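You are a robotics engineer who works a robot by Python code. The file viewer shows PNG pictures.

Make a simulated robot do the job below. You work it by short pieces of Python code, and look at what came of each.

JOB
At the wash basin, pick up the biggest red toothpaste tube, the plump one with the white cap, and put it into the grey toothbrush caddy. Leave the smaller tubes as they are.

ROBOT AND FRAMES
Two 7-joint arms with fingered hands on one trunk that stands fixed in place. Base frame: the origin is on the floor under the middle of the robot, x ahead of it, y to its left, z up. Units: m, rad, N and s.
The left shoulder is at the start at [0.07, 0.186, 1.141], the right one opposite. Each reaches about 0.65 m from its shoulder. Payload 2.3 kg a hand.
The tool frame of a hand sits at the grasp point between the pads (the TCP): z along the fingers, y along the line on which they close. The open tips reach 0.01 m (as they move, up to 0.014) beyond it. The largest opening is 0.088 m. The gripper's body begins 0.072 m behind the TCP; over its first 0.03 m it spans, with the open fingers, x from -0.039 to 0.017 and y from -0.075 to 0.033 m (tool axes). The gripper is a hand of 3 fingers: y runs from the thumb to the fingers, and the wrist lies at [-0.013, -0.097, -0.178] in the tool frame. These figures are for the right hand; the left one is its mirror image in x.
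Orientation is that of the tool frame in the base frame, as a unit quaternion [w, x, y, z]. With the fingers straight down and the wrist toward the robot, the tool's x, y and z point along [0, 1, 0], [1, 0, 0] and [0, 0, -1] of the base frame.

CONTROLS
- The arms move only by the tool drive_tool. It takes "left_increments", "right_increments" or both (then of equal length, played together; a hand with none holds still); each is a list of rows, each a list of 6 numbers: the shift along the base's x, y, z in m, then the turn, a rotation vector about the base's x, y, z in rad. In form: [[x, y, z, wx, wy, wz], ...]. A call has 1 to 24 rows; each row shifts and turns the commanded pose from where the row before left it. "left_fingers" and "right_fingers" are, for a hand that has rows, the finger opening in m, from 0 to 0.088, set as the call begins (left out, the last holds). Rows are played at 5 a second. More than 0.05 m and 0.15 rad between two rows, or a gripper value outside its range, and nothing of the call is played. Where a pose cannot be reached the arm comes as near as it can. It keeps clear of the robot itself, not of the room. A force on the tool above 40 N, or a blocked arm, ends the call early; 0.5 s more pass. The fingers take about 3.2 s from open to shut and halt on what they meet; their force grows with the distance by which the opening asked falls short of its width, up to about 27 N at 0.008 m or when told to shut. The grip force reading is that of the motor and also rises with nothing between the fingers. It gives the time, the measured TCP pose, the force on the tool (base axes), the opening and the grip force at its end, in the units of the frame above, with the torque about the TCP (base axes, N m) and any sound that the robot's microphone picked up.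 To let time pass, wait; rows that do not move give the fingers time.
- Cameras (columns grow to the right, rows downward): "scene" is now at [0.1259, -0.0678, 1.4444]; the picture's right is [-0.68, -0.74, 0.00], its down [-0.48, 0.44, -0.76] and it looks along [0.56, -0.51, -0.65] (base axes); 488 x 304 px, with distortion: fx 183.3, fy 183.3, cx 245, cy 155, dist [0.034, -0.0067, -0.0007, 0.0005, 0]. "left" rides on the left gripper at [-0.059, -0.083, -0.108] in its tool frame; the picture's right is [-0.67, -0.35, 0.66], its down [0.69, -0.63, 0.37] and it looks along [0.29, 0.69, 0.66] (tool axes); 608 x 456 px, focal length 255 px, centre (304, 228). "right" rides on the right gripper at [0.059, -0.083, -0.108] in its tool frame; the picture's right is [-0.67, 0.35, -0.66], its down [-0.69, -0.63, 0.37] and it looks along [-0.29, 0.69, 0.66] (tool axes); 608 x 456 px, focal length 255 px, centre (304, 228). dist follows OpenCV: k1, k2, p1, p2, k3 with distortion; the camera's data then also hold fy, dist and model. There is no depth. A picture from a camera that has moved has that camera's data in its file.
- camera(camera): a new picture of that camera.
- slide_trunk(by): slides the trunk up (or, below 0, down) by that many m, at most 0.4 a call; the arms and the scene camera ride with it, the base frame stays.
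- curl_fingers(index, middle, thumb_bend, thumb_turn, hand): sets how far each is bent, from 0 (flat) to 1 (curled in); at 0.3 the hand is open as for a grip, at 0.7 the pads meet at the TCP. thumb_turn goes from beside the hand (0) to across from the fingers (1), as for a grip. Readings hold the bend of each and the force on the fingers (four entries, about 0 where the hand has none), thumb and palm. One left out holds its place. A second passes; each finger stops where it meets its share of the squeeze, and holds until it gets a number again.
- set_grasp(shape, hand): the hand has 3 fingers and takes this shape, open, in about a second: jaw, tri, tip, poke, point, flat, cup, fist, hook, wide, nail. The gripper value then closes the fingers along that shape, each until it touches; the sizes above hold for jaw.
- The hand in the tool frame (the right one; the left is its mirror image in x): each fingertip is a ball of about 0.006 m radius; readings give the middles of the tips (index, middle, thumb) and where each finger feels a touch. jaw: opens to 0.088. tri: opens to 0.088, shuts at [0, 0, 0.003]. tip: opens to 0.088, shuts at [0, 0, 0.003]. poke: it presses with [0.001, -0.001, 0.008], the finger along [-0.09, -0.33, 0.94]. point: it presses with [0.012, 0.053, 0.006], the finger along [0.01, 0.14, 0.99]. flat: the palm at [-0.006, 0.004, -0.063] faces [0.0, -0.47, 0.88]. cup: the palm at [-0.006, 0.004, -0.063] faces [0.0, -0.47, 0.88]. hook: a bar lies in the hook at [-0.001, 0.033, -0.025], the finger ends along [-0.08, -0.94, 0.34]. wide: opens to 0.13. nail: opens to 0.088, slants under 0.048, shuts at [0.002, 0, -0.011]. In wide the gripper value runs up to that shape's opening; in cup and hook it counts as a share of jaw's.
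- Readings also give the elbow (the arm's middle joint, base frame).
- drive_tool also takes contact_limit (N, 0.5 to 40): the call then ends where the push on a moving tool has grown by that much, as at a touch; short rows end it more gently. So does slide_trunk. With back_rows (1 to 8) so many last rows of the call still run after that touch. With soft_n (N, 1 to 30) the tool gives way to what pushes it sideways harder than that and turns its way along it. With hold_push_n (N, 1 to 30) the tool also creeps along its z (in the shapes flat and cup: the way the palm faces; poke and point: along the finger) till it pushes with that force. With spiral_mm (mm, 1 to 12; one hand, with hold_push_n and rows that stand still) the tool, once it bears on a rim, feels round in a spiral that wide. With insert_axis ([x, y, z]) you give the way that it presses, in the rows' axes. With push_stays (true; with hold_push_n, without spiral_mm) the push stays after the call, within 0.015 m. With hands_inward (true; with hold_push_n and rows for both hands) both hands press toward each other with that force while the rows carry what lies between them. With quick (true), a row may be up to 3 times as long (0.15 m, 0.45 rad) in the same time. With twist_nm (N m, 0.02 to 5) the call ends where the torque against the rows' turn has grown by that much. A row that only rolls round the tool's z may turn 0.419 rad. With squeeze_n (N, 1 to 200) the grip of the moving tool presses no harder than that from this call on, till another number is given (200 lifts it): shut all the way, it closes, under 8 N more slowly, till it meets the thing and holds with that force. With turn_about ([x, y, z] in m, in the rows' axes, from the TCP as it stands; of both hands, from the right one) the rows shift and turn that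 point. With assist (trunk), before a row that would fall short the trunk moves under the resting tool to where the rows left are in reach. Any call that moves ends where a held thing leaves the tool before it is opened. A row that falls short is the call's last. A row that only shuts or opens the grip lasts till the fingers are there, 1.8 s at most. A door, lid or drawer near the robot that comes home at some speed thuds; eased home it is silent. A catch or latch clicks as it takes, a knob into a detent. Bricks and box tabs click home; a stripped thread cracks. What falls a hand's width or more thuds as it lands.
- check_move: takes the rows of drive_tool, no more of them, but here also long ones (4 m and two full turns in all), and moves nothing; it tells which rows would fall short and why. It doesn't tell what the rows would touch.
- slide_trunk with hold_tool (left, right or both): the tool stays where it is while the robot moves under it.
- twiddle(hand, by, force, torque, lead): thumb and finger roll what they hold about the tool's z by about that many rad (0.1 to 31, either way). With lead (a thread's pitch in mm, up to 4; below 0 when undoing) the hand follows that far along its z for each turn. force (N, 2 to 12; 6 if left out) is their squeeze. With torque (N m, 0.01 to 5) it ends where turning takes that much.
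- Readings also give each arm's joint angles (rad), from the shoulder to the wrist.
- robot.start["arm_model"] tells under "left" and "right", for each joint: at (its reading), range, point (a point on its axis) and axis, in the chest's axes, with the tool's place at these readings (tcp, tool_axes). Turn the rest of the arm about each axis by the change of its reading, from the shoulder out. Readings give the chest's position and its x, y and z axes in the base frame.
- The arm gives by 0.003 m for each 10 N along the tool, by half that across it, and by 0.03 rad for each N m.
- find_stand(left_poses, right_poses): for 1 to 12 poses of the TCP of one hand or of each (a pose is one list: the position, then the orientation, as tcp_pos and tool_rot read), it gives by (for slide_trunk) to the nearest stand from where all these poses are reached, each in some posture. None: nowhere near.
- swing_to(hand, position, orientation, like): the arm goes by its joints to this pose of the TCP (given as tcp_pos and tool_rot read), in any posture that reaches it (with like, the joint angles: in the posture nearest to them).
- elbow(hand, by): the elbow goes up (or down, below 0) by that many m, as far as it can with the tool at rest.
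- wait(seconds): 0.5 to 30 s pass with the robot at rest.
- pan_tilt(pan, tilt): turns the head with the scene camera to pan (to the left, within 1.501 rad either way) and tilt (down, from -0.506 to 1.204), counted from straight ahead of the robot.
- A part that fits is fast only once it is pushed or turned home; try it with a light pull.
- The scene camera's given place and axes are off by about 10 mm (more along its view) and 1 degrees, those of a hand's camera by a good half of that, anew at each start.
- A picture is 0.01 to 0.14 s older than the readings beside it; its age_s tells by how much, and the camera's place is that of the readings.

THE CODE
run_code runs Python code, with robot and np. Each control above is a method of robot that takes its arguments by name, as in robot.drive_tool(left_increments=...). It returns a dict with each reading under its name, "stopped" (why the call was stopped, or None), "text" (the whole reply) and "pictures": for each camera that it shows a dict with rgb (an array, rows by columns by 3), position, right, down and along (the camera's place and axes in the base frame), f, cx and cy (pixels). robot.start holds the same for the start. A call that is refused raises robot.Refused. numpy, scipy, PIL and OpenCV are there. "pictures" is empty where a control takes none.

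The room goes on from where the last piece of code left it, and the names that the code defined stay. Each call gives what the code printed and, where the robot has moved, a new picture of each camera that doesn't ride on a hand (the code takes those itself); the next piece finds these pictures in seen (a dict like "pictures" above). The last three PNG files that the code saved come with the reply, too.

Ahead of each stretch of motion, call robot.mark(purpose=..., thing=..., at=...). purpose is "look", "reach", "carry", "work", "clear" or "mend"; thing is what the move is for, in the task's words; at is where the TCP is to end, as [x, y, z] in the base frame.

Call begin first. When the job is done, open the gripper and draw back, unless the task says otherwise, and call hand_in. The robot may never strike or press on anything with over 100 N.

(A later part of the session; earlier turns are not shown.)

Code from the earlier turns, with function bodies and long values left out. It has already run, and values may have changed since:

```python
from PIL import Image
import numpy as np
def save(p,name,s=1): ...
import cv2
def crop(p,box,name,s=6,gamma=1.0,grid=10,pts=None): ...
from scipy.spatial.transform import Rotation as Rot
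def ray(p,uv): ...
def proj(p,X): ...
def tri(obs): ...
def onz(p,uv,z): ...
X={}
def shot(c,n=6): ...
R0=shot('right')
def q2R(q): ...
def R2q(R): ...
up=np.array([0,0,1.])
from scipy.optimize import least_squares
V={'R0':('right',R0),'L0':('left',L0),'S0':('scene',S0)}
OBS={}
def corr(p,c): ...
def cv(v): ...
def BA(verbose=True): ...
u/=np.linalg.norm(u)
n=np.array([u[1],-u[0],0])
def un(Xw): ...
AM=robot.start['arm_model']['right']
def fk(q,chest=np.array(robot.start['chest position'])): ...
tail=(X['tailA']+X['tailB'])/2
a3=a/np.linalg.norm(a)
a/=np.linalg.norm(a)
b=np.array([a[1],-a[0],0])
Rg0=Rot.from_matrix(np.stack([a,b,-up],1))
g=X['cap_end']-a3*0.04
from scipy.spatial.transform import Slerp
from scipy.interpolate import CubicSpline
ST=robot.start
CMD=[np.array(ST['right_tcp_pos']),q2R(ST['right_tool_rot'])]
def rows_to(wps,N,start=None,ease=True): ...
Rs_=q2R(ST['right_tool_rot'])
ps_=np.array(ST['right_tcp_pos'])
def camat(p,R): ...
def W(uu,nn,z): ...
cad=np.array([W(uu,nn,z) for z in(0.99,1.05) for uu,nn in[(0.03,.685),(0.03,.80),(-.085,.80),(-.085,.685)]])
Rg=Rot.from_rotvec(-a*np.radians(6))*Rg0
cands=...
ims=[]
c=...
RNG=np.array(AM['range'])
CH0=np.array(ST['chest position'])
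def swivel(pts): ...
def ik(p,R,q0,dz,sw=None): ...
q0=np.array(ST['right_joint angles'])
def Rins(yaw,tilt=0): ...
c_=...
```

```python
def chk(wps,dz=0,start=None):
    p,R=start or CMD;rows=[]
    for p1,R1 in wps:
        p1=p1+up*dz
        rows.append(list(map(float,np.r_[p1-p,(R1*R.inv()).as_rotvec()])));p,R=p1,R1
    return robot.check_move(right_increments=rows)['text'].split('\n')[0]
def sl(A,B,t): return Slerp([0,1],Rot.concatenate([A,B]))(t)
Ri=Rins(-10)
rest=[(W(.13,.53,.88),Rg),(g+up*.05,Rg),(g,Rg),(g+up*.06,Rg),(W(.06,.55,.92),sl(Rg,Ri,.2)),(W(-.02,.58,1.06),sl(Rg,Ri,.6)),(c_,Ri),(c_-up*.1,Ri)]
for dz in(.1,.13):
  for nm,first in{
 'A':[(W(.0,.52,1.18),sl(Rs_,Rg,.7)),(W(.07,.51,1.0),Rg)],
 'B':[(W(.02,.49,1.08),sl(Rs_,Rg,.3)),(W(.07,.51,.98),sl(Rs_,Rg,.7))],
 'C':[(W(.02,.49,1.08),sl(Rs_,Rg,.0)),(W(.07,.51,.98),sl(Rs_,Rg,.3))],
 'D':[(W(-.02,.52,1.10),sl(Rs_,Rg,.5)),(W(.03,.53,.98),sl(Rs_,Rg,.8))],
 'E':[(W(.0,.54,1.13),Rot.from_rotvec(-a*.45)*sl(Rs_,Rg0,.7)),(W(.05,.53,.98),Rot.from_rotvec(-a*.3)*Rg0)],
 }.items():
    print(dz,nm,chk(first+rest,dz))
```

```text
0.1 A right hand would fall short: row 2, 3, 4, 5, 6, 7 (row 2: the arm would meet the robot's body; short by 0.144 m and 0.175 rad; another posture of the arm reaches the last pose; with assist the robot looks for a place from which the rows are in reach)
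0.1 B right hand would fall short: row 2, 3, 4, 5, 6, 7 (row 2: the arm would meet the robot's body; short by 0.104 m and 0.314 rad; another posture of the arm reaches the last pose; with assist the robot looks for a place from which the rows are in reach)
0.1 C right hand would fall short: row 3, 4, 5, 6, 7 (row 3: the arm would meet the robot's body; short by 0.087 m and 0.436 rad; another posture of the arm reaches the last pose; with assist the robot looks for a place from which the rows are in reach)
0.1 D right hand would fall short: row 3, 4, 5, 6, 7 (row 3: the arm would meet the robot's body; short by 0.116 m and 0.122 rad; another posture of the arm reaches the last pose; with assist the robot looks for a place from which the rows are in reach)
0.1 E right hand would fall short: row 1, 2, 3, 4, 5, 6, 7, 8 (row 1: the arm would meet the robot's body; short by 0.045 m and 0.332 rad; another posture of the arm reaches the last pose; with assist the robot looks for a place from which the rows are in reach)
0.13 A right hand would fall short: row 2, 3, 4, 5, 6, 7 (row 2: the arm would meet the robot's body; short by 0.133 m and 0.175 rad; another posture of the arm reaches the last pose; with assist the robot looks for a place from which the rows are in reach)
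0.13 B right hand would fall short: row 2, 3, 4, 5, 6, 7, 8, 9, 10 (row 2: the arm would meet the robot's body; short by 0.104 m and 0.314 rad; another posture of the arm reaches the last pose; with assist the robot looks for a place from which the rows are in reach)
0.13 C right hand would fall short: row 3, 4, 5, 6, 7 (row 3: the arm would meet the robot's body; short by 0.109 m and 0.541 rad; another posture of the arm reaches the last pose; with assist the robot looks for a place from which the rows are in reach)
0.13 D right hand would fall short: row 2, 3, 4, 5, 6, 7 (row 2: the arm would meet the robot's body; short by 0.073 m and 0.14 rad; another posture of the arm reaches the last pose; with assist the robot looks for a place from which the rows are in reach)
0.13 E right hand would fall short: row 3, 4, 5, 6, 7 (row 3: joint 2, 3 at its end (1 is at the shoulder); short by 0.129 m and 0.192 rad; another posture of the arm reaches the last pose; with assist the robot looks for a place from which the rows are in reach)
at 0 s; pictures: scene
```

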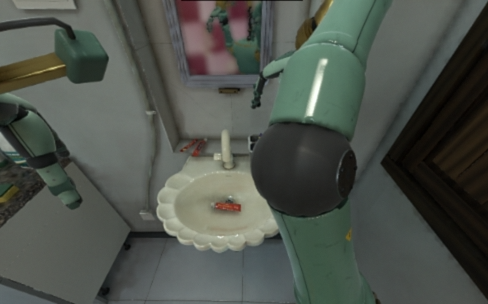

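```python
def onu(p,uv,uu):
    o,d=ray(p,uv);return o+d*(uu-o@u)/(d@u)
for uv in[(256,234),(275,223),(295,218.5),(310,218),(319,226),(310,238)]:print(uv,un(onu(cv('R0'),uv,.113)))
print('tap top by scene',[un(onz(cv('S0'),(224.5,129),z)) for z in(1.08,1.1,1.12)])
def simswing(qa,qb,dz=0):
    out=[]
    pa=fk(qa,CH0+up*dz)[0];pb=fk(qb,CH0+up*dz)[0];d=(pb-pa);L=np.linalg.norm(d);d/=L
    for t in np.linspace(0,1,11):
        p,R,pts=fk(qa+(qb-qa)*t,CH0+up*dz)
        s=np.clip((p-pa)@d,0,L)
        out.append(np.r_[p,un(p)[:2],np.linalg.norm(p-pa-s*d),p+R.apply([.059,-.083,-.108]),pts[3]])
    return np.array(out)
for tgt,R in[(W(.07,.49,1.10),Rg),(W(.05,.5,1.12),Rot.from_rotvec(-a*.3)*sl(Rs_,Rg0,.8))]:
  for sw in(120,):
    for qi in([2.55,.6,.53,1.87,1.46,1.2,-1.31],[2.55,.6,.53,1.87,-1.68,-1.2,1.83]):
        q,e1,e2,pts=ik(tgt,R,np.array(qi),0,sw);print(sw,q,e1,e2);print(simswing(q0,q).round(3))
```

```text
(256, 234) [0.113  0.607  1.0204]
(275, 223) [0.113  0.6118 1.073 ]
(295, 218.5) [0.113  0.6372 1.0962]
(310, 218) [0.113  0.6666 1.1031]
(319, 226) [0.113  0.7214 1.0718]
(310, 238) [0.113  0.7608 1.0036]
tap top by scene [array([0.116 , 0.7093, 1.08  ]), array([0.1115, 0.678 , 1.1   ]), array([0.1071, 0.6467, 1.12  ])]
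120 [ 2.7879  0.8426  0.6079  2.0265  1.4857  1.4418 -1.4584] 1.941517492464296e-07 3.4336652425647096e-07
[[ 0.309 -0.328  1.281 -0.018  0.45   0.     0.225 -0.269  1.388  0.157 -0.163  1.354]
 [ 0.377 -0.297  1.28   0.052  0.478  0.066  0.246 -0.294  1.35   0.161 -0.186  1.354]
 [ 0.426 -0.272  1.309  0.104  0.495  0.128  0.282 -0.305  1.311  0.164 -0.208  1.351]
 [ 0.455 -0.272  1.354  0.124  0.515  0.172  0.326 -0.3    1.286  0.166 -0.229  1.347]
 [ 0.466 -0.306  1.392  0.108  0.547  0.193  0.37  -0.293  1.279  0.167 -0.249  1.341]
 [ 0.466 -0.364  1.398  0.067  0.588  0.199  0.406 -0.295  1.281  0.167 -0.268  1.335]
 [ 0.463 -0.422  1.361  0.023  0.626  0.197  0.431 -0.304  1.276  0.165 -0.285  1.327]
 [ 0.459 -0.45   1.288 -0.     0.643  0.19   0.444 -0.307  1.253  0.162 -0.302  1.319]
 [ 0.451 -0.434  1.205  0.006  0.626  0.157  0.443 -0.286  1.221  0.157 -0.318  1.31 ]
 [ 0.433 -0.375  1.136  0.035  0.572  0.091  0.422 -0.241  1.198  0.151 -0.333  1.3  ]
 [ 0.399 -0.293  1.1    0.07   0.49   0.     0.378 -0.184  1.199  0.144 -0.348  1.288]]
120 [ 2.7883  0.8426  0.6071  2.0266 -1.656  -1.4416  1.6831] 1.9432664501823252e-07 3.469830902722355e-07
[[ 0.309 -0.328  1.281 -0.018  0.45   0.     0.225 -0.269  1.388  0.157 -0.163  1.354]
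 [ 0.362 -0.363  1.248 -0.006  0.513  0.055  0.267 -0.303  1.344  0.161 -0.186  1.354]
 [ 0.409 -0.385  1.212  0.011  0.562  0.095  0.308 -0.32   1.299  0.164 -0.208  1.351]
 [ 0.447 -0.395  1.176  0.031  0.595  0.12   0.345 -0.324  1.258  0.166 -0.229  1.347]
 [ 0.474 -0.394  1.142  0.051  0.614  0.13   0.377 -0.315  1.222  0.167 -0.249  1.341]
 [ 0.489 -0.382  1.112  0.069  0.617  0.127  0.401 -0.296  1.195  0.167 -0.268  1.335]
 [ 0.492 -0.363  1.088  0.085  0.606  0.117  0.416 -0.271  1.177  0.165 -0.285  1.327]
 [ 0.483 -0.34   1.075  0.095  0.583  0.1    0.422 -0.244  1.17   0.162 -0.302  1.319]
 [ 0.464 -0.318  1.073  0.098  0.554  0.075  0.417 -0.218  1.172  0.157 -0.318  1.31 ]
 [ 0.435 -0.301  1.082  0.09   0.521  0.041  0.402 -0.197  1.182  0.151 -0.333  1.3  ]
 [ 0.399 -0.293  1.1    0.07   0.49   0.     0.378 -0.184  1.199  0.144 -0.348  1.288]]
120 [ 2.9571  0.984   0.5277  2.2039  1.2595  1.4481 -1.5752] 0.00018467828664872054 0.0008899680380303044
[[ 0.309 -0.328  1.281 -0.018  0.45   0.     0.225 -0.269  1.388  0.157 -0.163  1.354]
 [ 0.37  -0.305  1.278  0.041  0.477  0.057  0.239 -0.3    1.348  0.158 -0.19   1.355]
 [ 0.415 -0.286  1.303  0.086  0.497  0.111  0.269 -0.315  1.307  0.157 -0.215  1.354]
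 [ 0.441 -0.291  1.344  0.101  0.519  0.151  0.31  -0.314  1.278  0.155 -0.239  1.35 ]
 [ 0.451 -0.325  1.378  0.083  0.55   0.172  0.352 -0.309  1.269  0.152 -0.262  1.344]
 [ 0.45  -0.379  1.383  0.044  0.587  0.182  0.386 -0.31   1.269  0.148 -0.283  1.336]
 [ 0.446 -0.43   1.35   0.005  0.62   0.184  0.409 -0.315  1.263  0.143 -0.303  1.327]
 [ 0.442 -0.453  1.286 -0.014  0.633  0.177  0.42  -0.313  1.243  0.137 -0.322  1.316]
 [ 0.436 -0.437  1.214 -0.007  0.617  0.143  0.416 -0.29   1.217  0.13  -0.339  1.303]
 [ 0.421 -0.385  1.154  0.02   0.57   0.081  0.391 -0.246  1.198  0.123 -0.355  1.289]
 [ 0.392 -0.314  1.12   0.05   0.5    0.     0.343 -0.197  1.196  0.115 -0.37   1.273]]
120 [ 2.9571  0.9845  0.5276  2.2039 -1.8825 -1.4484  1.5661] 0.00018559223630654608 0.0008943847361128602
[[ 0.309 -0.328  1.281 -0.018  0.45   0.     0.225 -0.269  1.388  0.157 -0.163  1.354]
 [ 0.353 -0.37   1.244 -0.017  0.511  0.051  0.26  -0.309  1.342  0.158 -0.19   1.355]
 [ 0.391 -0.396  1.204 -0.009  0.557  0.085  0.293 -0.331  1.294  0.157 -0.215  1.354]
 [ 0.422 -0.408  1.163  0.004  0.587  0.103  0.325 -0.337  1.249  0.155 -0.239  1.35 ]
 [ 0.445 -0.406  1.125  0.021  0.602  0.106  0.352 -0.328  1.21   0.152 -0.262  1.344]
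 [ 0.459 -0.392  1.095  0.041  0.602  0.106  0.372 -0.308  1.181  0.148 -0.283  1.336]
 [ 0.463 -0.371  1.076  0.06   0.591  0.101  0.385 -0.281  1.164  0.143 -0.303  1.327]
 [ 0.459 -0.347  1.07   0.073  0.571  0.09   0.388 -0.251  1.159  0.137 -0.322  1.316]
 [ 0.445 -0.327  1.077  0.078  0.547  0.069  0.382 -0.225  1.164  0.13  -0.339  1.303]
 [ 0.423 -0.315  1.095  0.071  0.523  0.04   0.366 -0.206  1.178  0.123 -0.355  1.289]
 [ 0.392 -0.314  1.12   0.05   0.5    0.     0.343 -0.197  1.196  0.115 -0.37   1.273]]
at 0 s; pictures: none, as the robot has not moved
```

```python
ims=[]
for tgt,R in[(W(.05,.50,1.14),Rg0),(W(.03,.50,1.13),Rg0)]:
  for sw in(125,140):
        q,e1,e2,pts=ik(tgt,R,np.array([2.55,.6,.53,1.87,1.46,1.2,-1.31]),0,sw);print(sw,q,e1,e2);print(simswing(q0,q).round(3)[4:])
  c=camat(tgt,R);im=R0['rgb'].copy();qq=proj(c,cad).astype(int)
  cv2.polylines(im,[qq[:4]],True,(255,255,0),2);cv2.polylines(im,[qq[4:]],True,(0,255,255),1)
  cv2.polylines(im,[proj(c,np.array([X['cap_end'],tail])).astype(int)],False,(255,0,0),3);ims.append(im)
Image.fromarray(np.hstack(ims)).save('a.png')
```

```text
125 [ 2.9571  0.7675  0.4539  1.8047  1.7456  1.3869 -1.7666] 6.517316353793513e-05 0.00031276733152948527
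[[ 0.438 -0.325  1.455  0.075  0.54   0.216  0.37  -0.309  1.324  0.153 -0.243  1.349]
 [ 0.421 -0.397  1.467  0.011  0.579  0.228  0.401 -0.325  1.339  0.15  -0.261  1.345]
 [ 0.407 -0.468  1.426 -0.049  0.618  0.224  0.419 -0.35   1.336  0.146 -0.278  1.339]
 [ 0.404 -0.503  1.343 -0.077  0.641  0.209  0.43  -0.362  1.308  0.141 -0.294  1.333]
 [ 0.408 -0.484  1.248 -0.061  0.63   0.176  0.433 -0.34   1.268  0.136 -0.309  1.326]
 [ 0.408 -0.414  1.173 -0.01   0.581  0.102  0.418 -0.283  1.242  0.129 -0.323  1.317]
 [ 0.392 -0.314  1.14   0.05   0.5    0.     0.378 -0.213  1.248  0.122 -0.337  1.308]]
140 [ 2.9571  0.7588  0.4473  1.8012  1.7521  1.3808 -1.7682] 0.0005108157824740719 0.002455345264756712
[[ 0.438 -0.325  1.456  0.075  0.54   0.217  0.37  -0.309  1.325  0.153 -0.243  1.349]
 [ 0.421 -0.397  1.468  0.011  0.578  0.229  0.401 -0.326  1.34   0.15  -0.26   1.345]
 [ 0.407 -0.468  1.427 -0.049  0.618  0.224  0.419 -0.35   1.337  0.146 -0.277  1.34 ]
 [ 0.403 -0.503  1.344 -0.077  0.641  0.209  0.43  -0.362  1.308  0.141 -0.292  1.334]
 [ 0.408 -0.485  1.249 -0.061  0.63   0.176  0.433 -0.34   1.268  0.136 -0.307  1.326]
 [ 0.408 -0.414  1.174 -0.01   0.581  0.103  0.419 -0.283  1.242  0.129 -0.322  1.318]
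 [ 0.393 -0.314  1.14   0.05   0.5    0.     0.379 -0.213  1.248  0.122 -0.336  1.309]]
125 [ 2.9571  0.9417  0.5356  1.8847  1.6186  1.5078 -1.7563] 0.0003668745084296011 0.0017955944678527745
[[ 0.436 -0.333  1.435  0.068  0.545  0.2    0.365 -0.316  1.306  0.152 -0.258  1.345]
 [ 0.421 -0.406  1.444  0.005  0.585  0.212  0.397 -0.331  1.318  0.148 -0.279  1.338]
 [ 0.407 -0.476  1.401 -0.055  0.624  0.214  0.417 -0.355  1.315  0.144 -0.298  1.329]
 [ 0.401 -0.51   1.318 -0.083  0.643  0.207  0.427 -0.366  1.288  0.138 -0.316  1.32 ]
 [ 0.401 -0.49   1.227 -0.069  0.629  0.173  0.427 -0.345  1.252  0.132 -0.333  1.308]
 [ 0.398 -0.421  1.158 -0.022  0.579  0.097  0.409 -0.292  1.23   0.124 -0.349  1.295]
 [ 0.378 -0.328  1.13   0.03   0.5    0.     0.365 -0.227  1.238  0.116 -0.364  1.281]]
140 [ 2.9571  0.9352  0.531   1.8821  1.6226  1.5035 -1.7562] 0.0007496246477258418 0.0036684831000125496
[[ 0.436 -0.333  1.436  0.068  0.545  0.2    0.366 -0.316  1.307  0.152 -0.258  1.345]
 [ 0.421 -0.406  1.445  0.005  0.585  0.213  0.397 -0.331  1.319  0.148 -0.278  1.338]
 [ 0.407 -0.476  1.402 -0.055  0.623  0.214  0.417 -0.355  1.316  0.144 -0.297  1.33 ]
 [ 0.401 -0.51   1.319 -0.083  0.643  0.207  0.427 -0.367  1.289  0.138 -0.315  1.32 ]
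 [ 0.401 -0.49   1.227 -0.069  0.629  0.173  0.427 -0.345  1.252  0.132 -0.332  1.309]
 [ 0.398 -0.421  1.158 -0.022  0.579  0.098  0.409 -0.292  1.23   0.124 -0.348  1.296]
 [ 0.379 -0.328  1.13   0.031  0.5    0.     0.365 -0.227  1.238  0.117 -0.363  1.282]]
at 0 s; pictures: a.png
```

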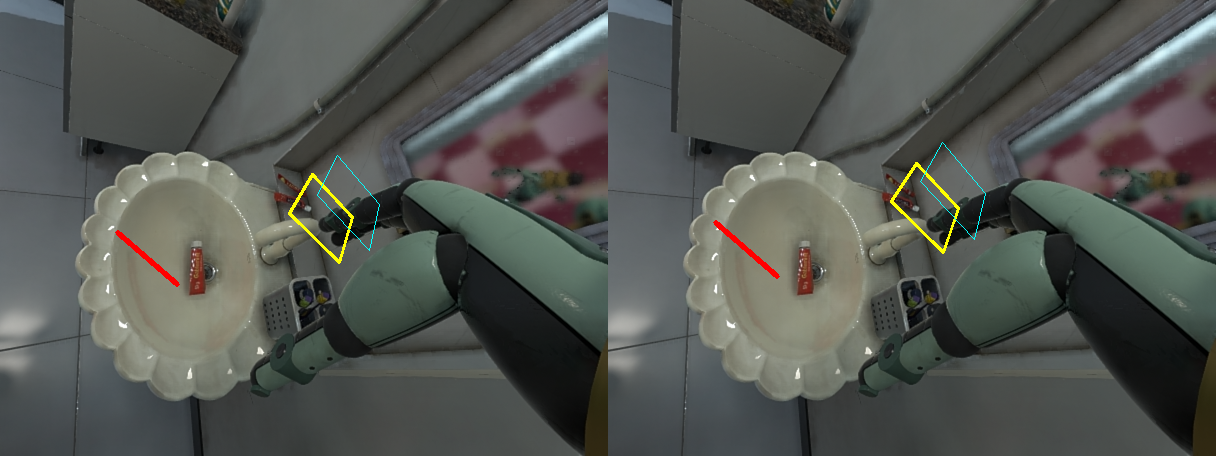

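```python
ims=[]
for tgt,R in[(W(.07,.52,1.12),Rot.from_rotvec(-a*.25)*Rg0),(W(.07,.52,1.11),Rot.from_rotvec(-a*.35)*Rg0)]:
  for sw in(115,125):
        q,e1,e2,pts=ik(tgt,R,np.array([2.55,.6,.53,1.87,1.46,1.2,-1.31]),0,sw);print(sw,q,e1,e2);print(simswing(q0,q).round(3)[4:])
  c=camat(tgt,R);im=R0['rgb'].copy();qq=proj(c,cad).astype(int)
  cv2.polylines(im,[qq[:4]],True,(255,255,0),2);cv2.polylines(im,[qq[4:]],True,(0,255,255),1)
  cv2.polylines(im,[proj(c,np.array([X['cap_end'],tail])).astype(int)],False,(255,0,0),3);ims.append(im)
Image.fromarray(np.hstack(ims)).save('a.png')
```

```text
115 [ 2.7107  0.8946  0.7053  1.9899  1.2955  1.5154 -1.4853] 1.1269346336221581e-07 9.581452925247182e-07
[[ 0.472 -0.288  1.375  0.125  0.539  0.191  0.372 -0.287  1.265  0.173 -0.253  1.337]
 [ 0.476 -0.341  1.387  0.09   0.579  0.198  0.41  -0.284  1.267  0.174 -0.272  1.329]
 [ 0.475 -0.398  1.36   0.048  0.618  0.196  0.437 -0.29   1.266  0.173 -0.29   1.32 ]
 [ 0.472 -0.433  1.299  0.021  0.64   0.181  0.451 -0.294  1.251  0.17  -0.308  1.311]
 [ 0.465 -0.428  1.223  0.02   0.632  0.145  0.451 -0.28   1.225  0.165 -0.324  1.3  ]
 [ 0.449 -0.383  1.157  0.041  0.589  0.082  0.432 -0.244  1.205  0.159 -0.34   1.289]
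 [ 0.42  -0.314  1.12   0.07   0.52   0.     0.39  -0.196  1.204  0.151 -0.355  1.276]]
125 [ 2.831   0.779   0.5132  1.9899  1.3781  1.3686 -1.4501] 2.1018233351410044e-07 6.899633850509596e-07
[[ 0.465 -0.303  1.395  0.109  0.545  0.195  0.366 -0.296  1.284  0.164 -0.244  1.345]
 [ 0.466 -0.357  1.407  0.071  0.583  0.204  0.402 -0.297  1.287  0.163 -0.262  1.339]
 [ 0.464 -0.414  1.379  0.029  0.621  0.202  0.428 -0.306  1.284  0.161 -0.278  1.333]
 [ 0.461 -0.447  1.315  0.003  0.643  0.19   0.442 -0.309  1.265  0.158 -0.294  1.326]
 [ 0.457 -0.44   1.235  0.006  0.635  0.154  0.444 -0.292  1.235  0.153 -0.31   1.318]
 [ 0.446 -0.391  1.164  0.033  0.592  0.088  0.428 -0.251  1.21   0.148 -0.324  1.309]
 [ 0.42  -0.314  1.12   0.07   0.52   0.     0.39  -0.196  1.204  0.142 -0.338  1.299]]
115 [ 2.6618  0.9195  0.7153  2.1054  1.1454  1.5647 -1.3648] 2.023780195596465e-07 1.8730003980212839e-06
[[ 0.474 -0.28   1.348  0.132  0.535  0.181  0.365 -0.284  1.247  0.177 -0.255  1.334]
 [ 0.483 -0.326  1.358  0.105  0.573  0.188  0.402 -0.275  1.245  0.178 -0.275  1.326]
 [ 0.485 -0.376  1.334  0.071  0.61   0.184  0.429 -0.275  1.242  0.177 -0.293  1.316]
 [ 0.482 -0.409  1.279  0.046  0.63   0.168  0.444 -0.274  1.228  0.174 -0.311  1.305]
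 [ 0.472 -0.407  1.211  0.04   0.622  0.133  0.444 -0.262  1.206  0.17  -0.328  1.294]
 [ 0.453 -0.372  1.149  0.052  0.583  0.074  0.425 -0.231  1.187  0.164 -0.343  1.282]
 [ 0.42  -0.314  1.11   0.07   0.52   0.     0.385 -0.19   1.183  0.155 -0.358  1.269]]
125 [ 2.7914  0.8004  0.5216  2.1054  1.2181  1.4202 -1.3055] 2.519022087998958e-07 1.546766369053057e-06
[[ 0.469 -0.295  1.368  0.117  0.541  0.184  0.359 -0.292  1.268  0.167 -0.246  1.343]
 [ 0.475 -0.342  1.378  0.088  0.578  0.192  0.395 -0.288  1.265  0.166 -0.264  1.336]
 [ 0.475 -0.392  1.354  0.053  0.614  0.19   0.422 -0.29   1.26   0.165 -0.281  1.329]
 [ 0.473 -0.423  1.297  0.029  0.634  0.177  0.437 -0.289  1.243  0.162 -0.297  1.322]
 [ 0.466 -0.419  1.224  0.027  0.626  0.142  0.438 -0.274  1.217  0.158 -0.313  1.313]
 [ 0.45  -0.379  1.156  0.044  0.587  0.081  0.422 -0.238  1.192  0.153 -0.328  1.304]
 [ 0.42  -0.314  1.11   0.07   0.52   0.     0.385 -0.19   1.183  0.147 -0.342  1.293]]
at 0 s; pictures: a.png
```

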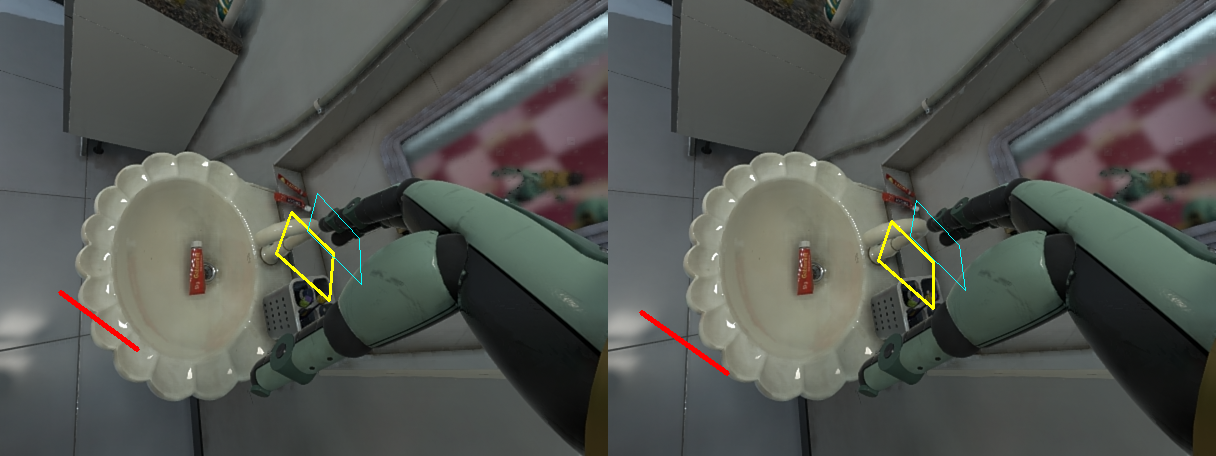

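```python
tgt=W(.06,.505,1.115);R=Rot.from_rotvec(-a*.3)*Rg0
q,e1,e2,pts=ik(tgt,R,np.array([2.55,.6,.53,1.87,1.46,1.2,-1.31]),0,116);print(q,e1,e2,simswing(q0,q)[:,5].max())
robot.mark(purpose='reach',thing='biggest red toothpaste tube',at=[float(v) for v in g])
r=robot.swing_to(hand='right',position=[float(v) for v in tgt],orientation=[float(v) for v in R2q(R)],like=[float(v) for v in q])
print(r['text'])
R1=shot('right',3);S1=shot('scene',3)
save(R1,'a.png',2);save(S1,'b.png',3)
```

```text
[ 2.7818  0.9166  0.6526  2.1403  1.253   1.5501 -1.3848] 2.321064306606894e-07 1.4124713053960432e-06 0.18597760672121996
t: 4.3
left_tcp_pos: [0.3661, -0.0199, 1.2959]
left_tool_rot: [-0.001, 0.707, 0.707, 0.0]
left_wrist_force: [0.1, -0.4, -0.5]
left_moment: [-0.05, -0.01, 0.03]
left_gripper_width: 0.0876
left_grasp_force: 0.1
left_shape: jaw
left_bend: [0.3, 0.3, 0.3, 0.97]
left_finger forces: [0.0, 0.0, 0.0, 0.0, 0.0, 0.0]
left_fingertips: [[-0.0051, 0.0491, 0.002], [0.0088, 0.0498, 0.0033], [-0.0002, -0.0506, 0.0004]]
left_joint angles: [2.646, -0.14, 1.48, 0.667, 1.955, 1.808, -2.307]
left_elbow: [0.1801, 0.1353, 1.3376]
right_tcp_pos: [0.404, -0.3112, 1.1143]
right_tool_rot: [0.14, 0.92, 0.363, 0.054]
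right_wrist_force: [-0.4, -0.1, -0.4]
right_moment: [-0.03, 0.0, 0.0]
right_gripper_width: 0.0878
right_grasp_force: 0.1
right_shape: jaw
right_bend: [0.3, 0.3, 0.3, 0.97]
right_finger forces: [0.0, 0.0, 0.0, 0.0, 0.0, 0.0]
right_fingertips: [[0.0056, 0.0494, 0.0022], [-0.0094, 0.0506, 0.0023], [-0.0008, -0.0503, 0.0003]]
right_joint angles: [2.761, 0.934, 0.709, 2.15, 1.246, 1.599, -1.389]
right_elbow: [0.1409, -0.3631, 1.2738]
trunk travel left (down, up): [-0.699, 0.141]
chest position: [0.0037, -0.0025, 1.1414]
chest axes: [[1.0, 0.0, -0.0037], [0.0, 1.0, 0.0026], [0.0037, -0.0026, 1.0]]
head pan, tilt: [-0.744, 0.703]
right noise 1.9942500516321264
scene noise 1.0901198338103195
at 4 s; pictures: scene, a.png, b.png
```

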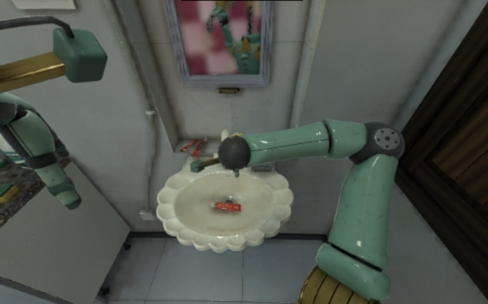

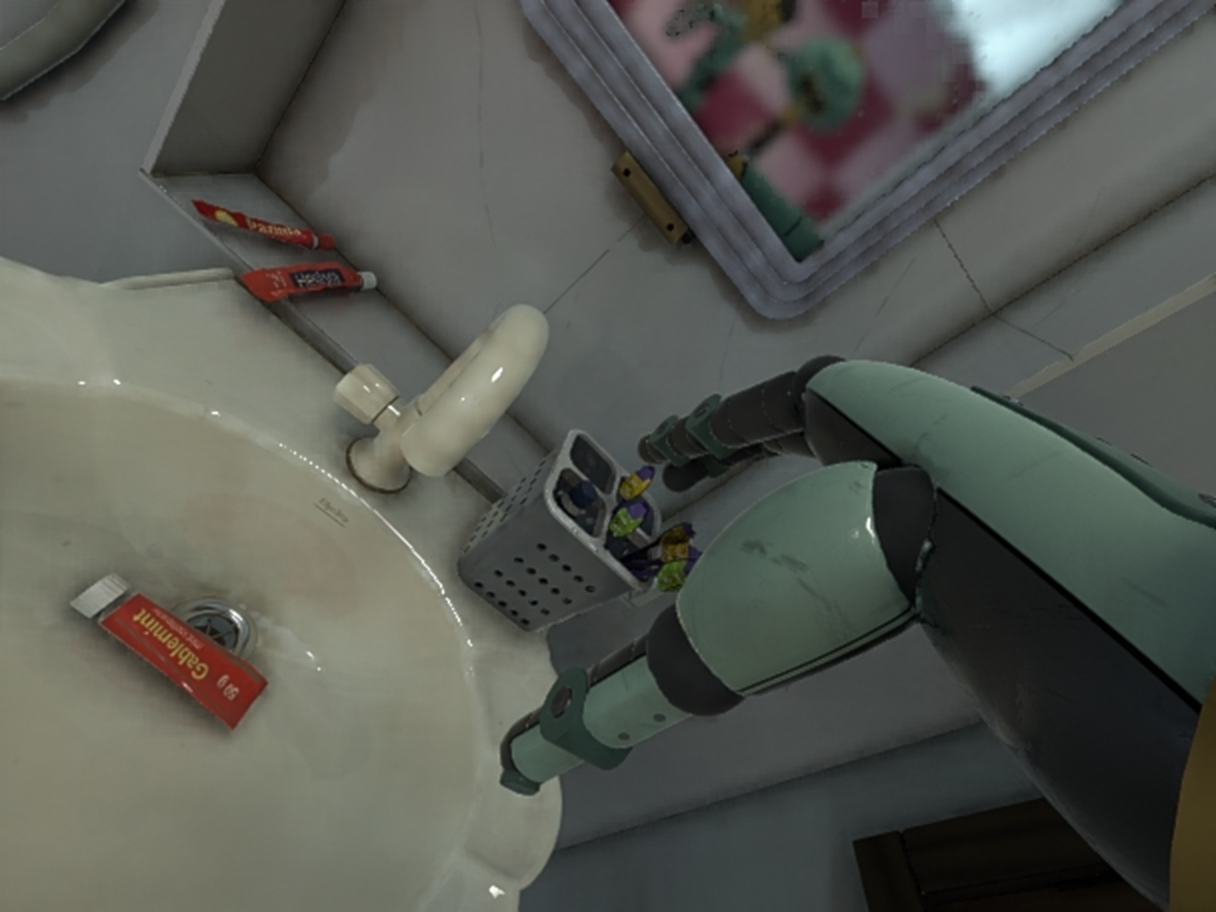

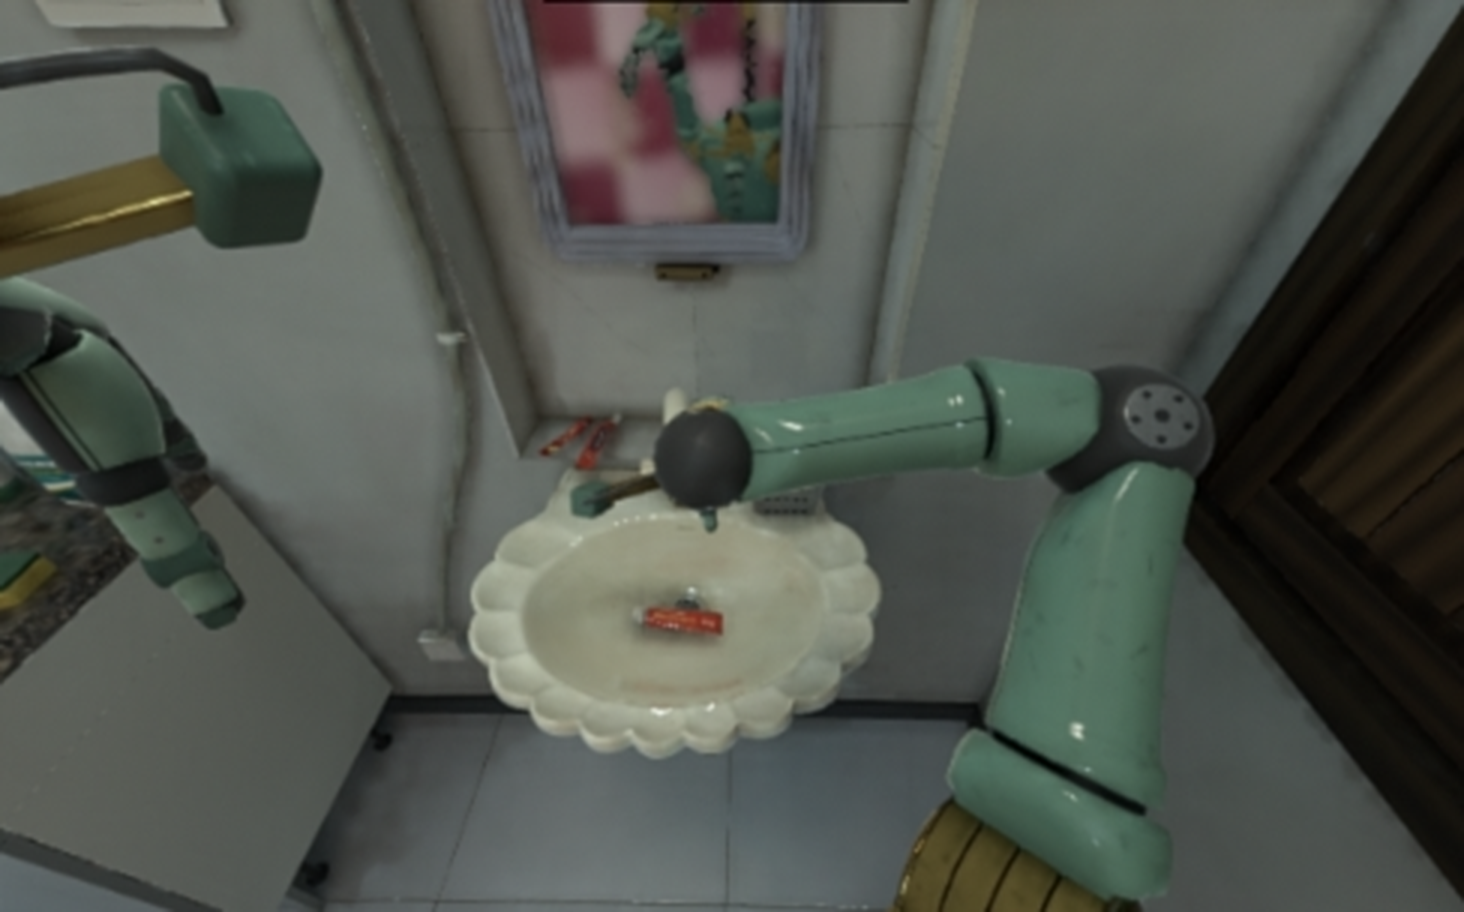

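```python
CMD=[tgt.copy(),R]
crop(R1,(220,200,360,325),'a.png',9,0.55,5)
crop(R1,(20,235,180,375),'b.png',8,0.7,5)
crop(R1,(60,70,230,260),'c.png',6,0.7,10)
```

```text
at 4 s; pictures: a.png, b.png, c.png
```

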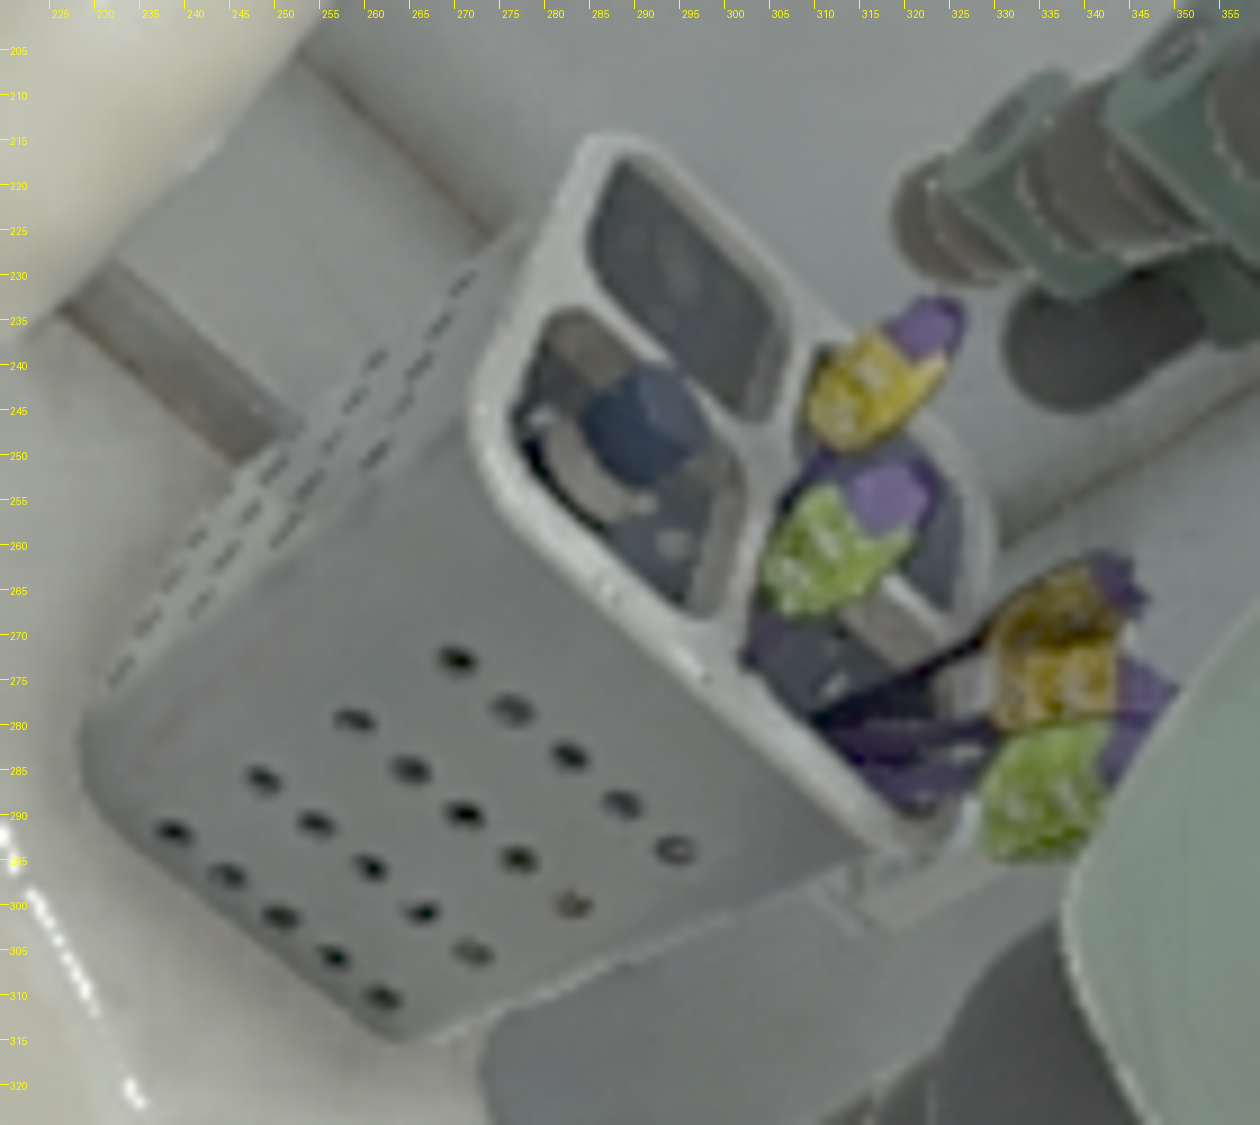

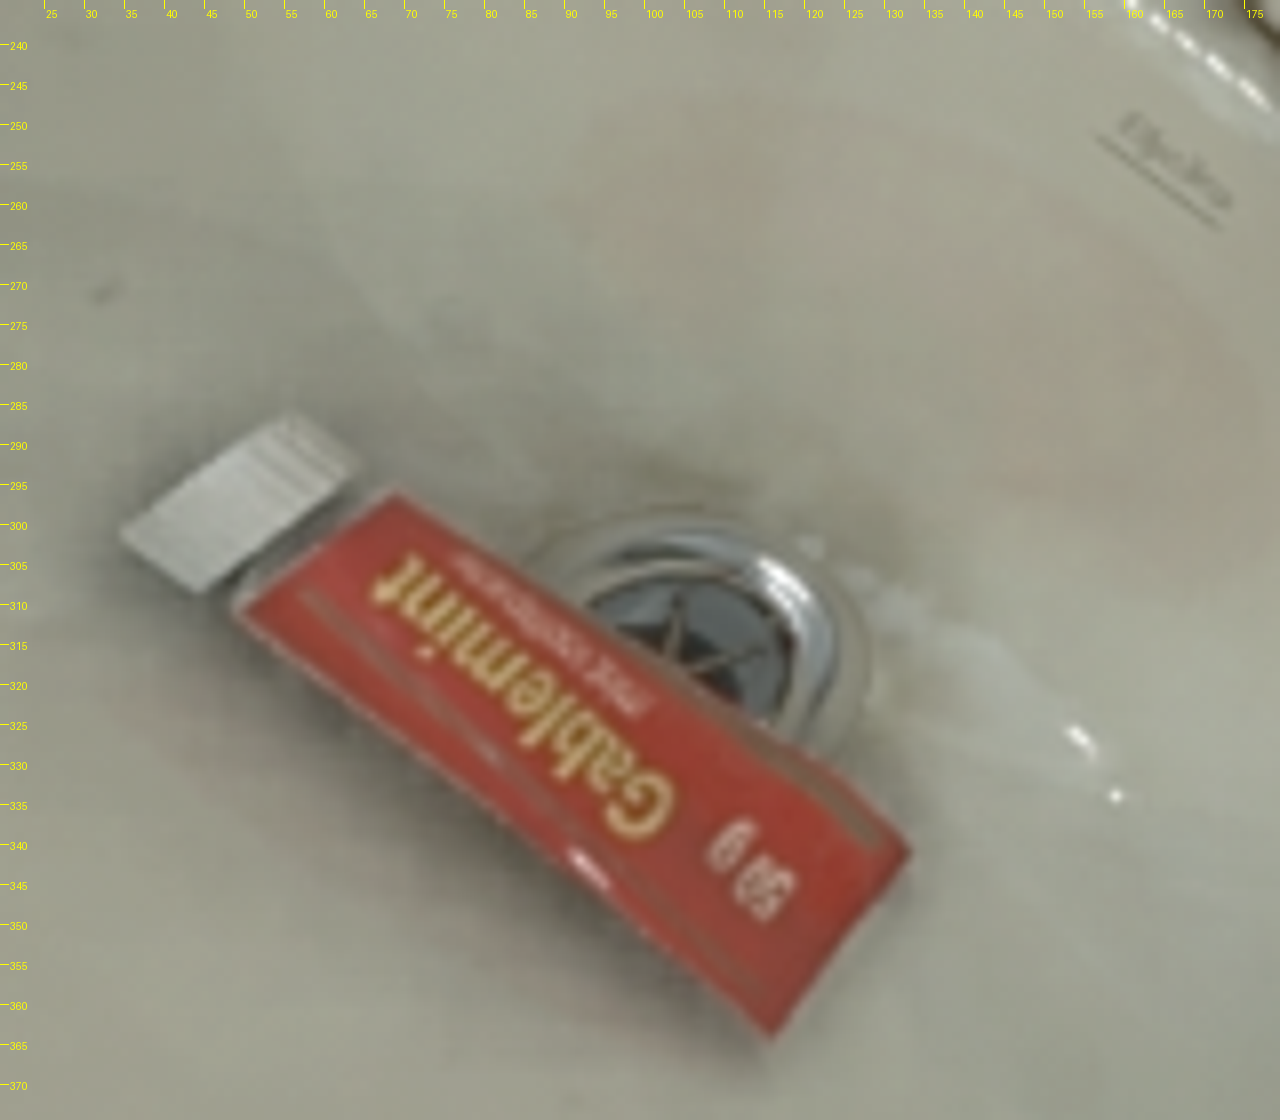

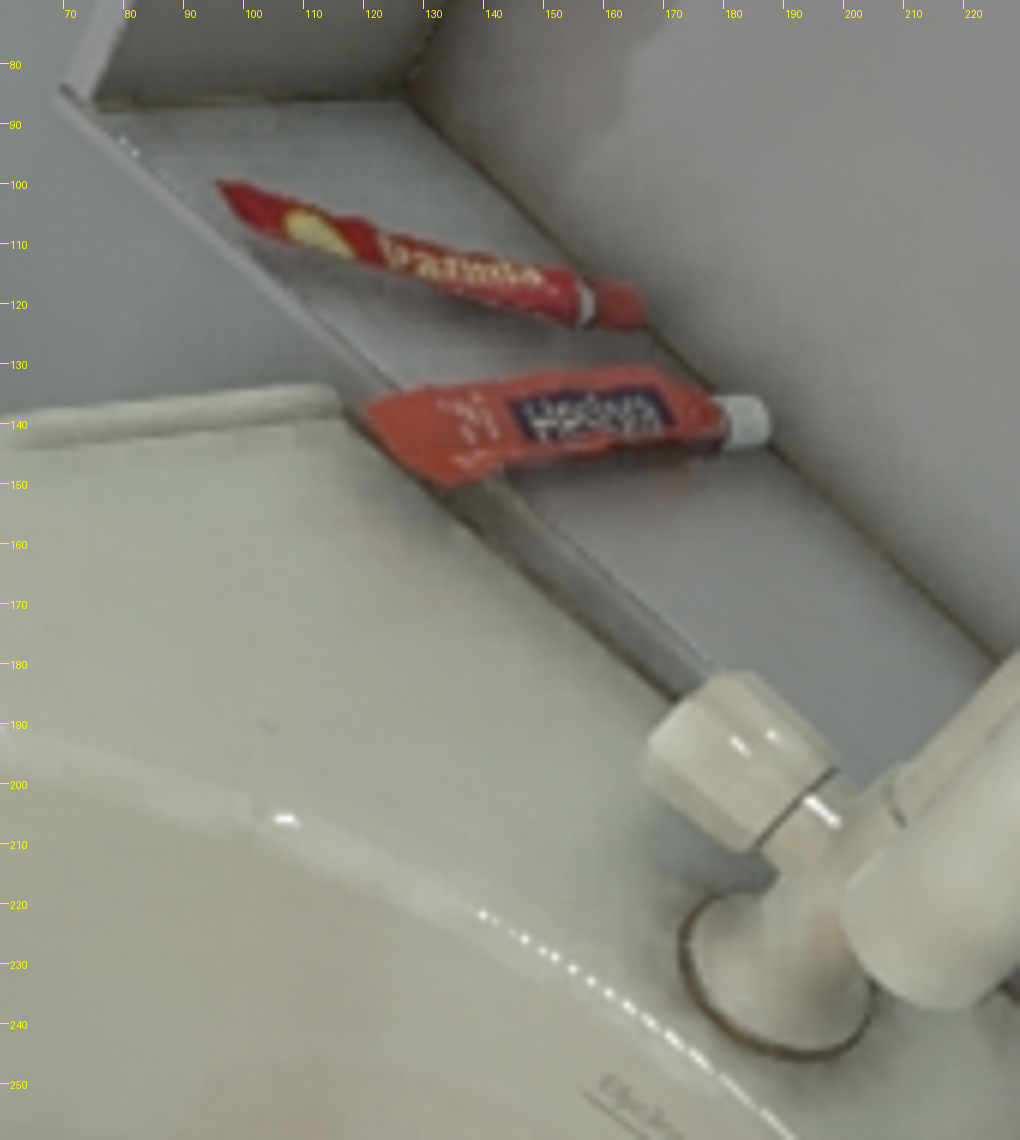

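```python
V['R1']=('right',R1)
for k,uv in{'cap_end':(45,293.3),'tailA':(133.5,341),'tailB':(116,364.5),'sp2':(32.3,271.2),'logo':(165.7,255.7),'mid_cap':(183.5,139.5),'mid_tail':(126.5,143.5),'small_cap':(165.5,120.5),'niche_back':(127.5,86),'tap_base':(189.5,231.5),'spout':(214,224)}.items():OBS[k]['R1']=uv
for k,(p0,p1) in{
'h00':((282.5,298.5),(270.3,272.8)),'h02':((285.2,312),(282.9,283.6)),'h04':((288.2,325.6),(294.5,294)),
'h30':((264.4,304.6),(238.8,292)),'h32':((266.4,316.5),(250.7,301.4)),'h34':((268.7,328.7),(262,310.3)),
'h12':((278.4,313.6),(271.2,290)),'h22':((272.3,315),(260.8,296)),
'blue':((307.3,293.3),(291.3,246.3)),
'br1p':((307.8,298.3),(318,254.5)),'br1g':((303.5,303),(310.5,261.5)),
'br2p':((325.5,294.5),(322,235.5)),'br2y':((321,299),(315.5,243)),
'BL_lb':((325,278),(289,216.7)),'BL_lf':((313,280.3),(284.8,226.5)),
'FL_lf':((293,282.5),(276.3,245.5)),'FL_lb':((307,279.8),(282.5,233.7)),
'g50':((196,284.7),(113.3,343.3)),
}.items():OBS[k]={'R0':p0,'R1':p1}
BA()
for k in X:print(k,un(X[k]))
```

```text
{'right': array([-0.002 , -0.003 ,  0.0041,  0.0103, -0.0124,  0.0015]), 'left': array([ 0.0023, -0.0061, -0.0001,  0.0006,  0.007 ,  0.0042]), 'scene': array([ 0.0046, -0.0017, -0.0054, -0.0055,  0.0113,  0.0301])} 37.535348315930314
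cap_end [ 0.5703 -0.2824  0.7511] [0.0034 0.0022 0.0078] {'R0': 0.7, 'L0': 0.3, 'S0': 0.4, 'R1': 0.7}
tailA [ 0.4882 -0.3864  0.7317] [0.0021 0.0027 0.0069] {'R0': 0.3, 'L0': 0.2, 'S0': 0.3, 'R1': 0.3}
tailB [ 0.4595 -0.3579  0.739 ] [0.0018 0.0023 0.0065] {'R0': 0.3, 'L0': 0.3, 'S0': 0.1, 'R1': 0.4}
mid_cap [ 0.806  -0.4447  0.9025] [0.0061 0.004  0.0056] {'R0': 0.5, 'L0': 0.9, 'S0': 0.2, 'R1': 0.3}
mid_tail [ 0.7563 -0.3471  0.8855] [0.0055 0.003  0.0058] {'R0': 0.4, 'L0': 0.3, 'S0': 0.2, 'R1': 0.5}
small_cap [ 0.8459 -0.418   0.9001] [0.0064 0.0037 0.0056] {'R0': 0.4, 'L0': 0.9, 'S0': 0.4, 'R1': 0.3}
small_tail [ 0.8317 -0.3176  0.8857] [0.0074 0.0032 0.0072] {'R0': 0.2, 'L0': 0.1, 'S0': 0.2}
logo [ 0.5791 -0.3993  0.8417] [0.0029 0.003  0.006 ] {'R0': 0.1, 'L0': 0.3, 'S0': 0.1, 'R1': 0.3}
niche_front [ 0.8619 -0.2874  0.8752] [0.0081 0.0031 0.0076] {'R0': 0.1, 'L0': 0.5, 'S0': 1.1}
niche_back [ 0.9265 -0.3666  0.8847] [0.0079 0.0036 0.006 ] {'R0': 0.7, 'L0': 0.3, 'S0': 0.3, 'R1': 0.2}
tap_base [ 0.618  -0.4368  0.8583] [0.0038 0.0037 0.0064] {'R0': 0.6, 'L0': 0.6, 'S0': 0.0, 'R1': 0.9}
tap_joint [ 0.6182 -0.4337  0.9378] [0.0034 0.0033 0.0055] {'R0': 0.1, 'L0': 0.0}
spout [ 0.5193 -0.3556  1.0111] [0.0019 0.0023 0.0039] {'R0': 1.2, 'L0': 0.6, 'S0': 0.7, 'R1': 0.7}
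N1 [ 0.6983 -0.1666  0.866 ] [0.005  0.0023 0.0068] {'R0': 0.2, 'L0': 0.5, 'S0': 0.4}
N2 [ 0.6423 -0.1138  0.8606] [0.0043 0.0024 0.0066] {'R0': 0.2, 'L0': 0.3, 'S0': 0.4}
N3 [ 0.5639 -0.093   0.8569] [0.0039 0.0024 0.007 ] {'R0': 1.4, 'L0': 0.9, 'S0': 0.3}
N4 [ 0.4894 -0.1047  0.8614] [0.0027 0.0022 0.0065] {'R0': 0.7, 'L0': 0.4, 'S0': 0.8}
N5 [ 0.4316 -0.1295  0.8599] [0.0021 0.0019 0.0058] {'R0': 0.1, 'L0': 0.2, 'S0': 0.4}
N6 [ 0.3849 -0.1628  0.8635] [0.0018 0.0017 0.0057] {'R0': 0.1, 'L0': 0.2, 'S0': 0.3}
N7 [ 0.3447 -0.2015  0.8657] [0.0016 0.0016 0.0055] {'R0': 0.2, 'L0': 0.2, 'S0': 0.1}
T1 [0.7788 0.1887 0.    ] [0.0059 0.0047 0.0049] {'R0': 0.2, 'L0': 0.2, 'S0': 0.2}
T2 [ 0.3492 -0.2362  0.0005] [0.0037 0.0033 0.0049] {'R0': 0.3, 'L0': 0.2, 'S0': 0.5}
sp1 [ 0.4671 -0.2397  0.7535] [0.0024 0.0019 0.0074] {'R0': 0.1, 'L0': 0.1}
sp2 [ 0.6044 -0.2708  0.748 ] [0.0041 0.0022 0.0084] {'R0': 0.4, 'L0': 0.7, 'R1': 0.4}
sp3 [ 0.3648 -0.2022  0.854 ] [0.0017 0.0016 0.0059] {'R0': 0.0, 'L0': 0.0}
cab_top [1.1907 0.0732 0.8406] [0.0159 0.0057 0.0098] {'R0': 0.4, 'L0': 0.3, 'S0': 0.5}
cab_foot [ 1.0087  0.3561 -0.001 ] [0.016  0.011  0.0268] {'R0': 0.3, 'L0': 0.0, 'S0': 0.4}
clip [ 0.8569 -0.2598  1.104 ] [0.0072 0.0028 0.0047] {'R0': 0.1, 'L0': 0.5, 'S0': 0.9}
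h00 [ 0.486  -0.478   0.9595] [0.0016 0.0026 0.0039] {'R0': 0.0, 'R1': 0.0}
h02 [ 0.4673 -0.4967  0.9595] [0.0015 0.0027 0.0039] {'R0': 0.0, 'R1': 0.0}
h04 [ 0.4493 -0.5158  0.9587] [0.0014 0.0027 0.0038] {'R0': 0.2, 'R1': 0.2}
h30 [ 0.4922 -0.4839  0.8794] [0.0018 0.003  0.0049] {'R0': 0.0, 'R1': 0.0}
h32 [ 0.4732 -0.5015  0.8805] [0.0016 0.003  0.0047] {'R0': 0.0, 'R1': 0.0}
h34 [ 0.455  -0.52    0.8804] [0.0015 0.0031 0.0046] {'R0': 0.0, 'R1': 0.0}
h12 [ 0.4695 -0.4984  0.9326] [0.0015 0.0028 0.0041] {'R0': 0.0, 'R1': 0.0}
h22 [ 0.471  -0.4996  0.9073] [0.0016 0.0029 0.0044] {'R0': 0.1, 'R1': 0.1}
blue [ 0.5128 -0.5063  0.9933] [0.0018 0.0029 0.0037] {'R0': 0.4, 'R1': 0.3}
br1p [ 0.4699 -0.4811  1.0425] [0.0014 0.0023 0.0033] {'R0': 0.1, 'R1': 0.1}
br1g [ 0.4698 -0.4887  1.0233] [0.0014 0.0024 0.0034] {'R0': 0.3, 'R1': 0.2}
br2p [ 0.5004 -0.5112  1.0462] [0.0016 0.0026 0.0033] {'R0': 0.3, 'R1': 0.2}
br2y [ 0.4992 -0.518   1.0279] [0.0016 0.0026 0.0034] {'R0': 0.2, 'R1': 0.1}
BL_lb [ 0.5701 -0.5289  0.9986] [0.0023 0.0032 0.0038] {'R0': 0.1, 'R1': 0.1}
BL_lf [ 0.5455 -0.5039  0.9979] [0.0024 0.0035 0.004 ] {'R0': 1.0, 'R1': 0.8}
FL_lf [ 0.5087 -0.4653  0.9963] [0.0021 0.0034 0.004 ] {'R0': 1.2, 'R1': 0.9}
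FL_lb [ 0.5312 -0.4889  0.9992] [0.0019 0.0028 0.0037] {'R0': 0.3, 'R1': 0.2}
g50 [ 0.4893 -0.3577  0.7373] [0.0023 0.0026 0.0078] {'R0': 0.1, 'R1': 0.1}
cap_end [0.1976 0.6049 0.7511]
tailA [0.0659 0.6191 0.7317]
tailB [0.0661 0.5787 0.739 ]
mid_cap [0.2467 0.8868 0.9025]
mid_tail [0.2816 0.783  0.8855]
small_cap [0.2938 0.8967 0.9001]
small_tail [0.3554 0.8162 0.8857]
logo [0.1203 0.6931 0.8417]
niche_front [0.3981 0.8166 0.8752]
niche_back [0.3869 0.9183 0.8847]
tap_base [0.1207 0.7471 0.8583]
tap_joint [0.1232 0.7451 0.9378]
spout [0.1096 0.6198 1.0111]
drain [0.1277 0.6542 0.6962]
N1 [0.3699 0.6153 0.866 ]
N2 [0.3684 0.5383 0.8606]
N3 [0.3283 0.4677 0.8569]
N4 [0.2679 0.4227 0.8614]
N5 [0.2097 0.3988 0.8599]
N6 [0.1532 0.3888 0.8635]
N7 [0.0974 0.3872 0.8657]
T1 [0.6799 0.424  0.    ]
T2 [0.0759 0.4147 0.0005]
sp1 [0.1559 0.5014 0.7535]
sp2 [0.2297 0.6212 0.748 ]
sp3 [0.111 0.402 0.854]
cab_top [0.8859 0.799  0.8406]
cab_foot [ 0.9604  0.471  -0.001 ]
clip [0.4144 0.7938 1.104 ]
h00 [-0.0011  0.6817  0.9595]
h02 [-0.0275  0.6814  0.9595]
h04 [-0.0538  0.682   0.9587]
h30 [-0.001   0.6902  0.8794]
h32 [-0.0269  0.689   0.8805]
h34 [-0.0528  0.689   0.8804]
h12 [-0.0273  0.6842  0.9326]
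h22 [-0.027   0.6861  0.9073]
blue [-0.0025  0.7206  0.9933]
br1p [-0.0146  0.6724  1.0425]
br1g [-0.0201  0.6775  1.0233]
br2p [-0.0147  0.7152  1.0462]
br2y [-0.0204  0.7191  1.0279]
BL_lb [0.0214 0.7774 0.9986]
BL_lf [0.022  0.7423 0.9979]
FL_lf [0.0239 0.689  0.9963]
FL_lb [0.0228 0.7216 0.9992]
g50 [0.0871 0.5998 0.7373]
at 4 s; pictures: none, as the robot has not moved
```

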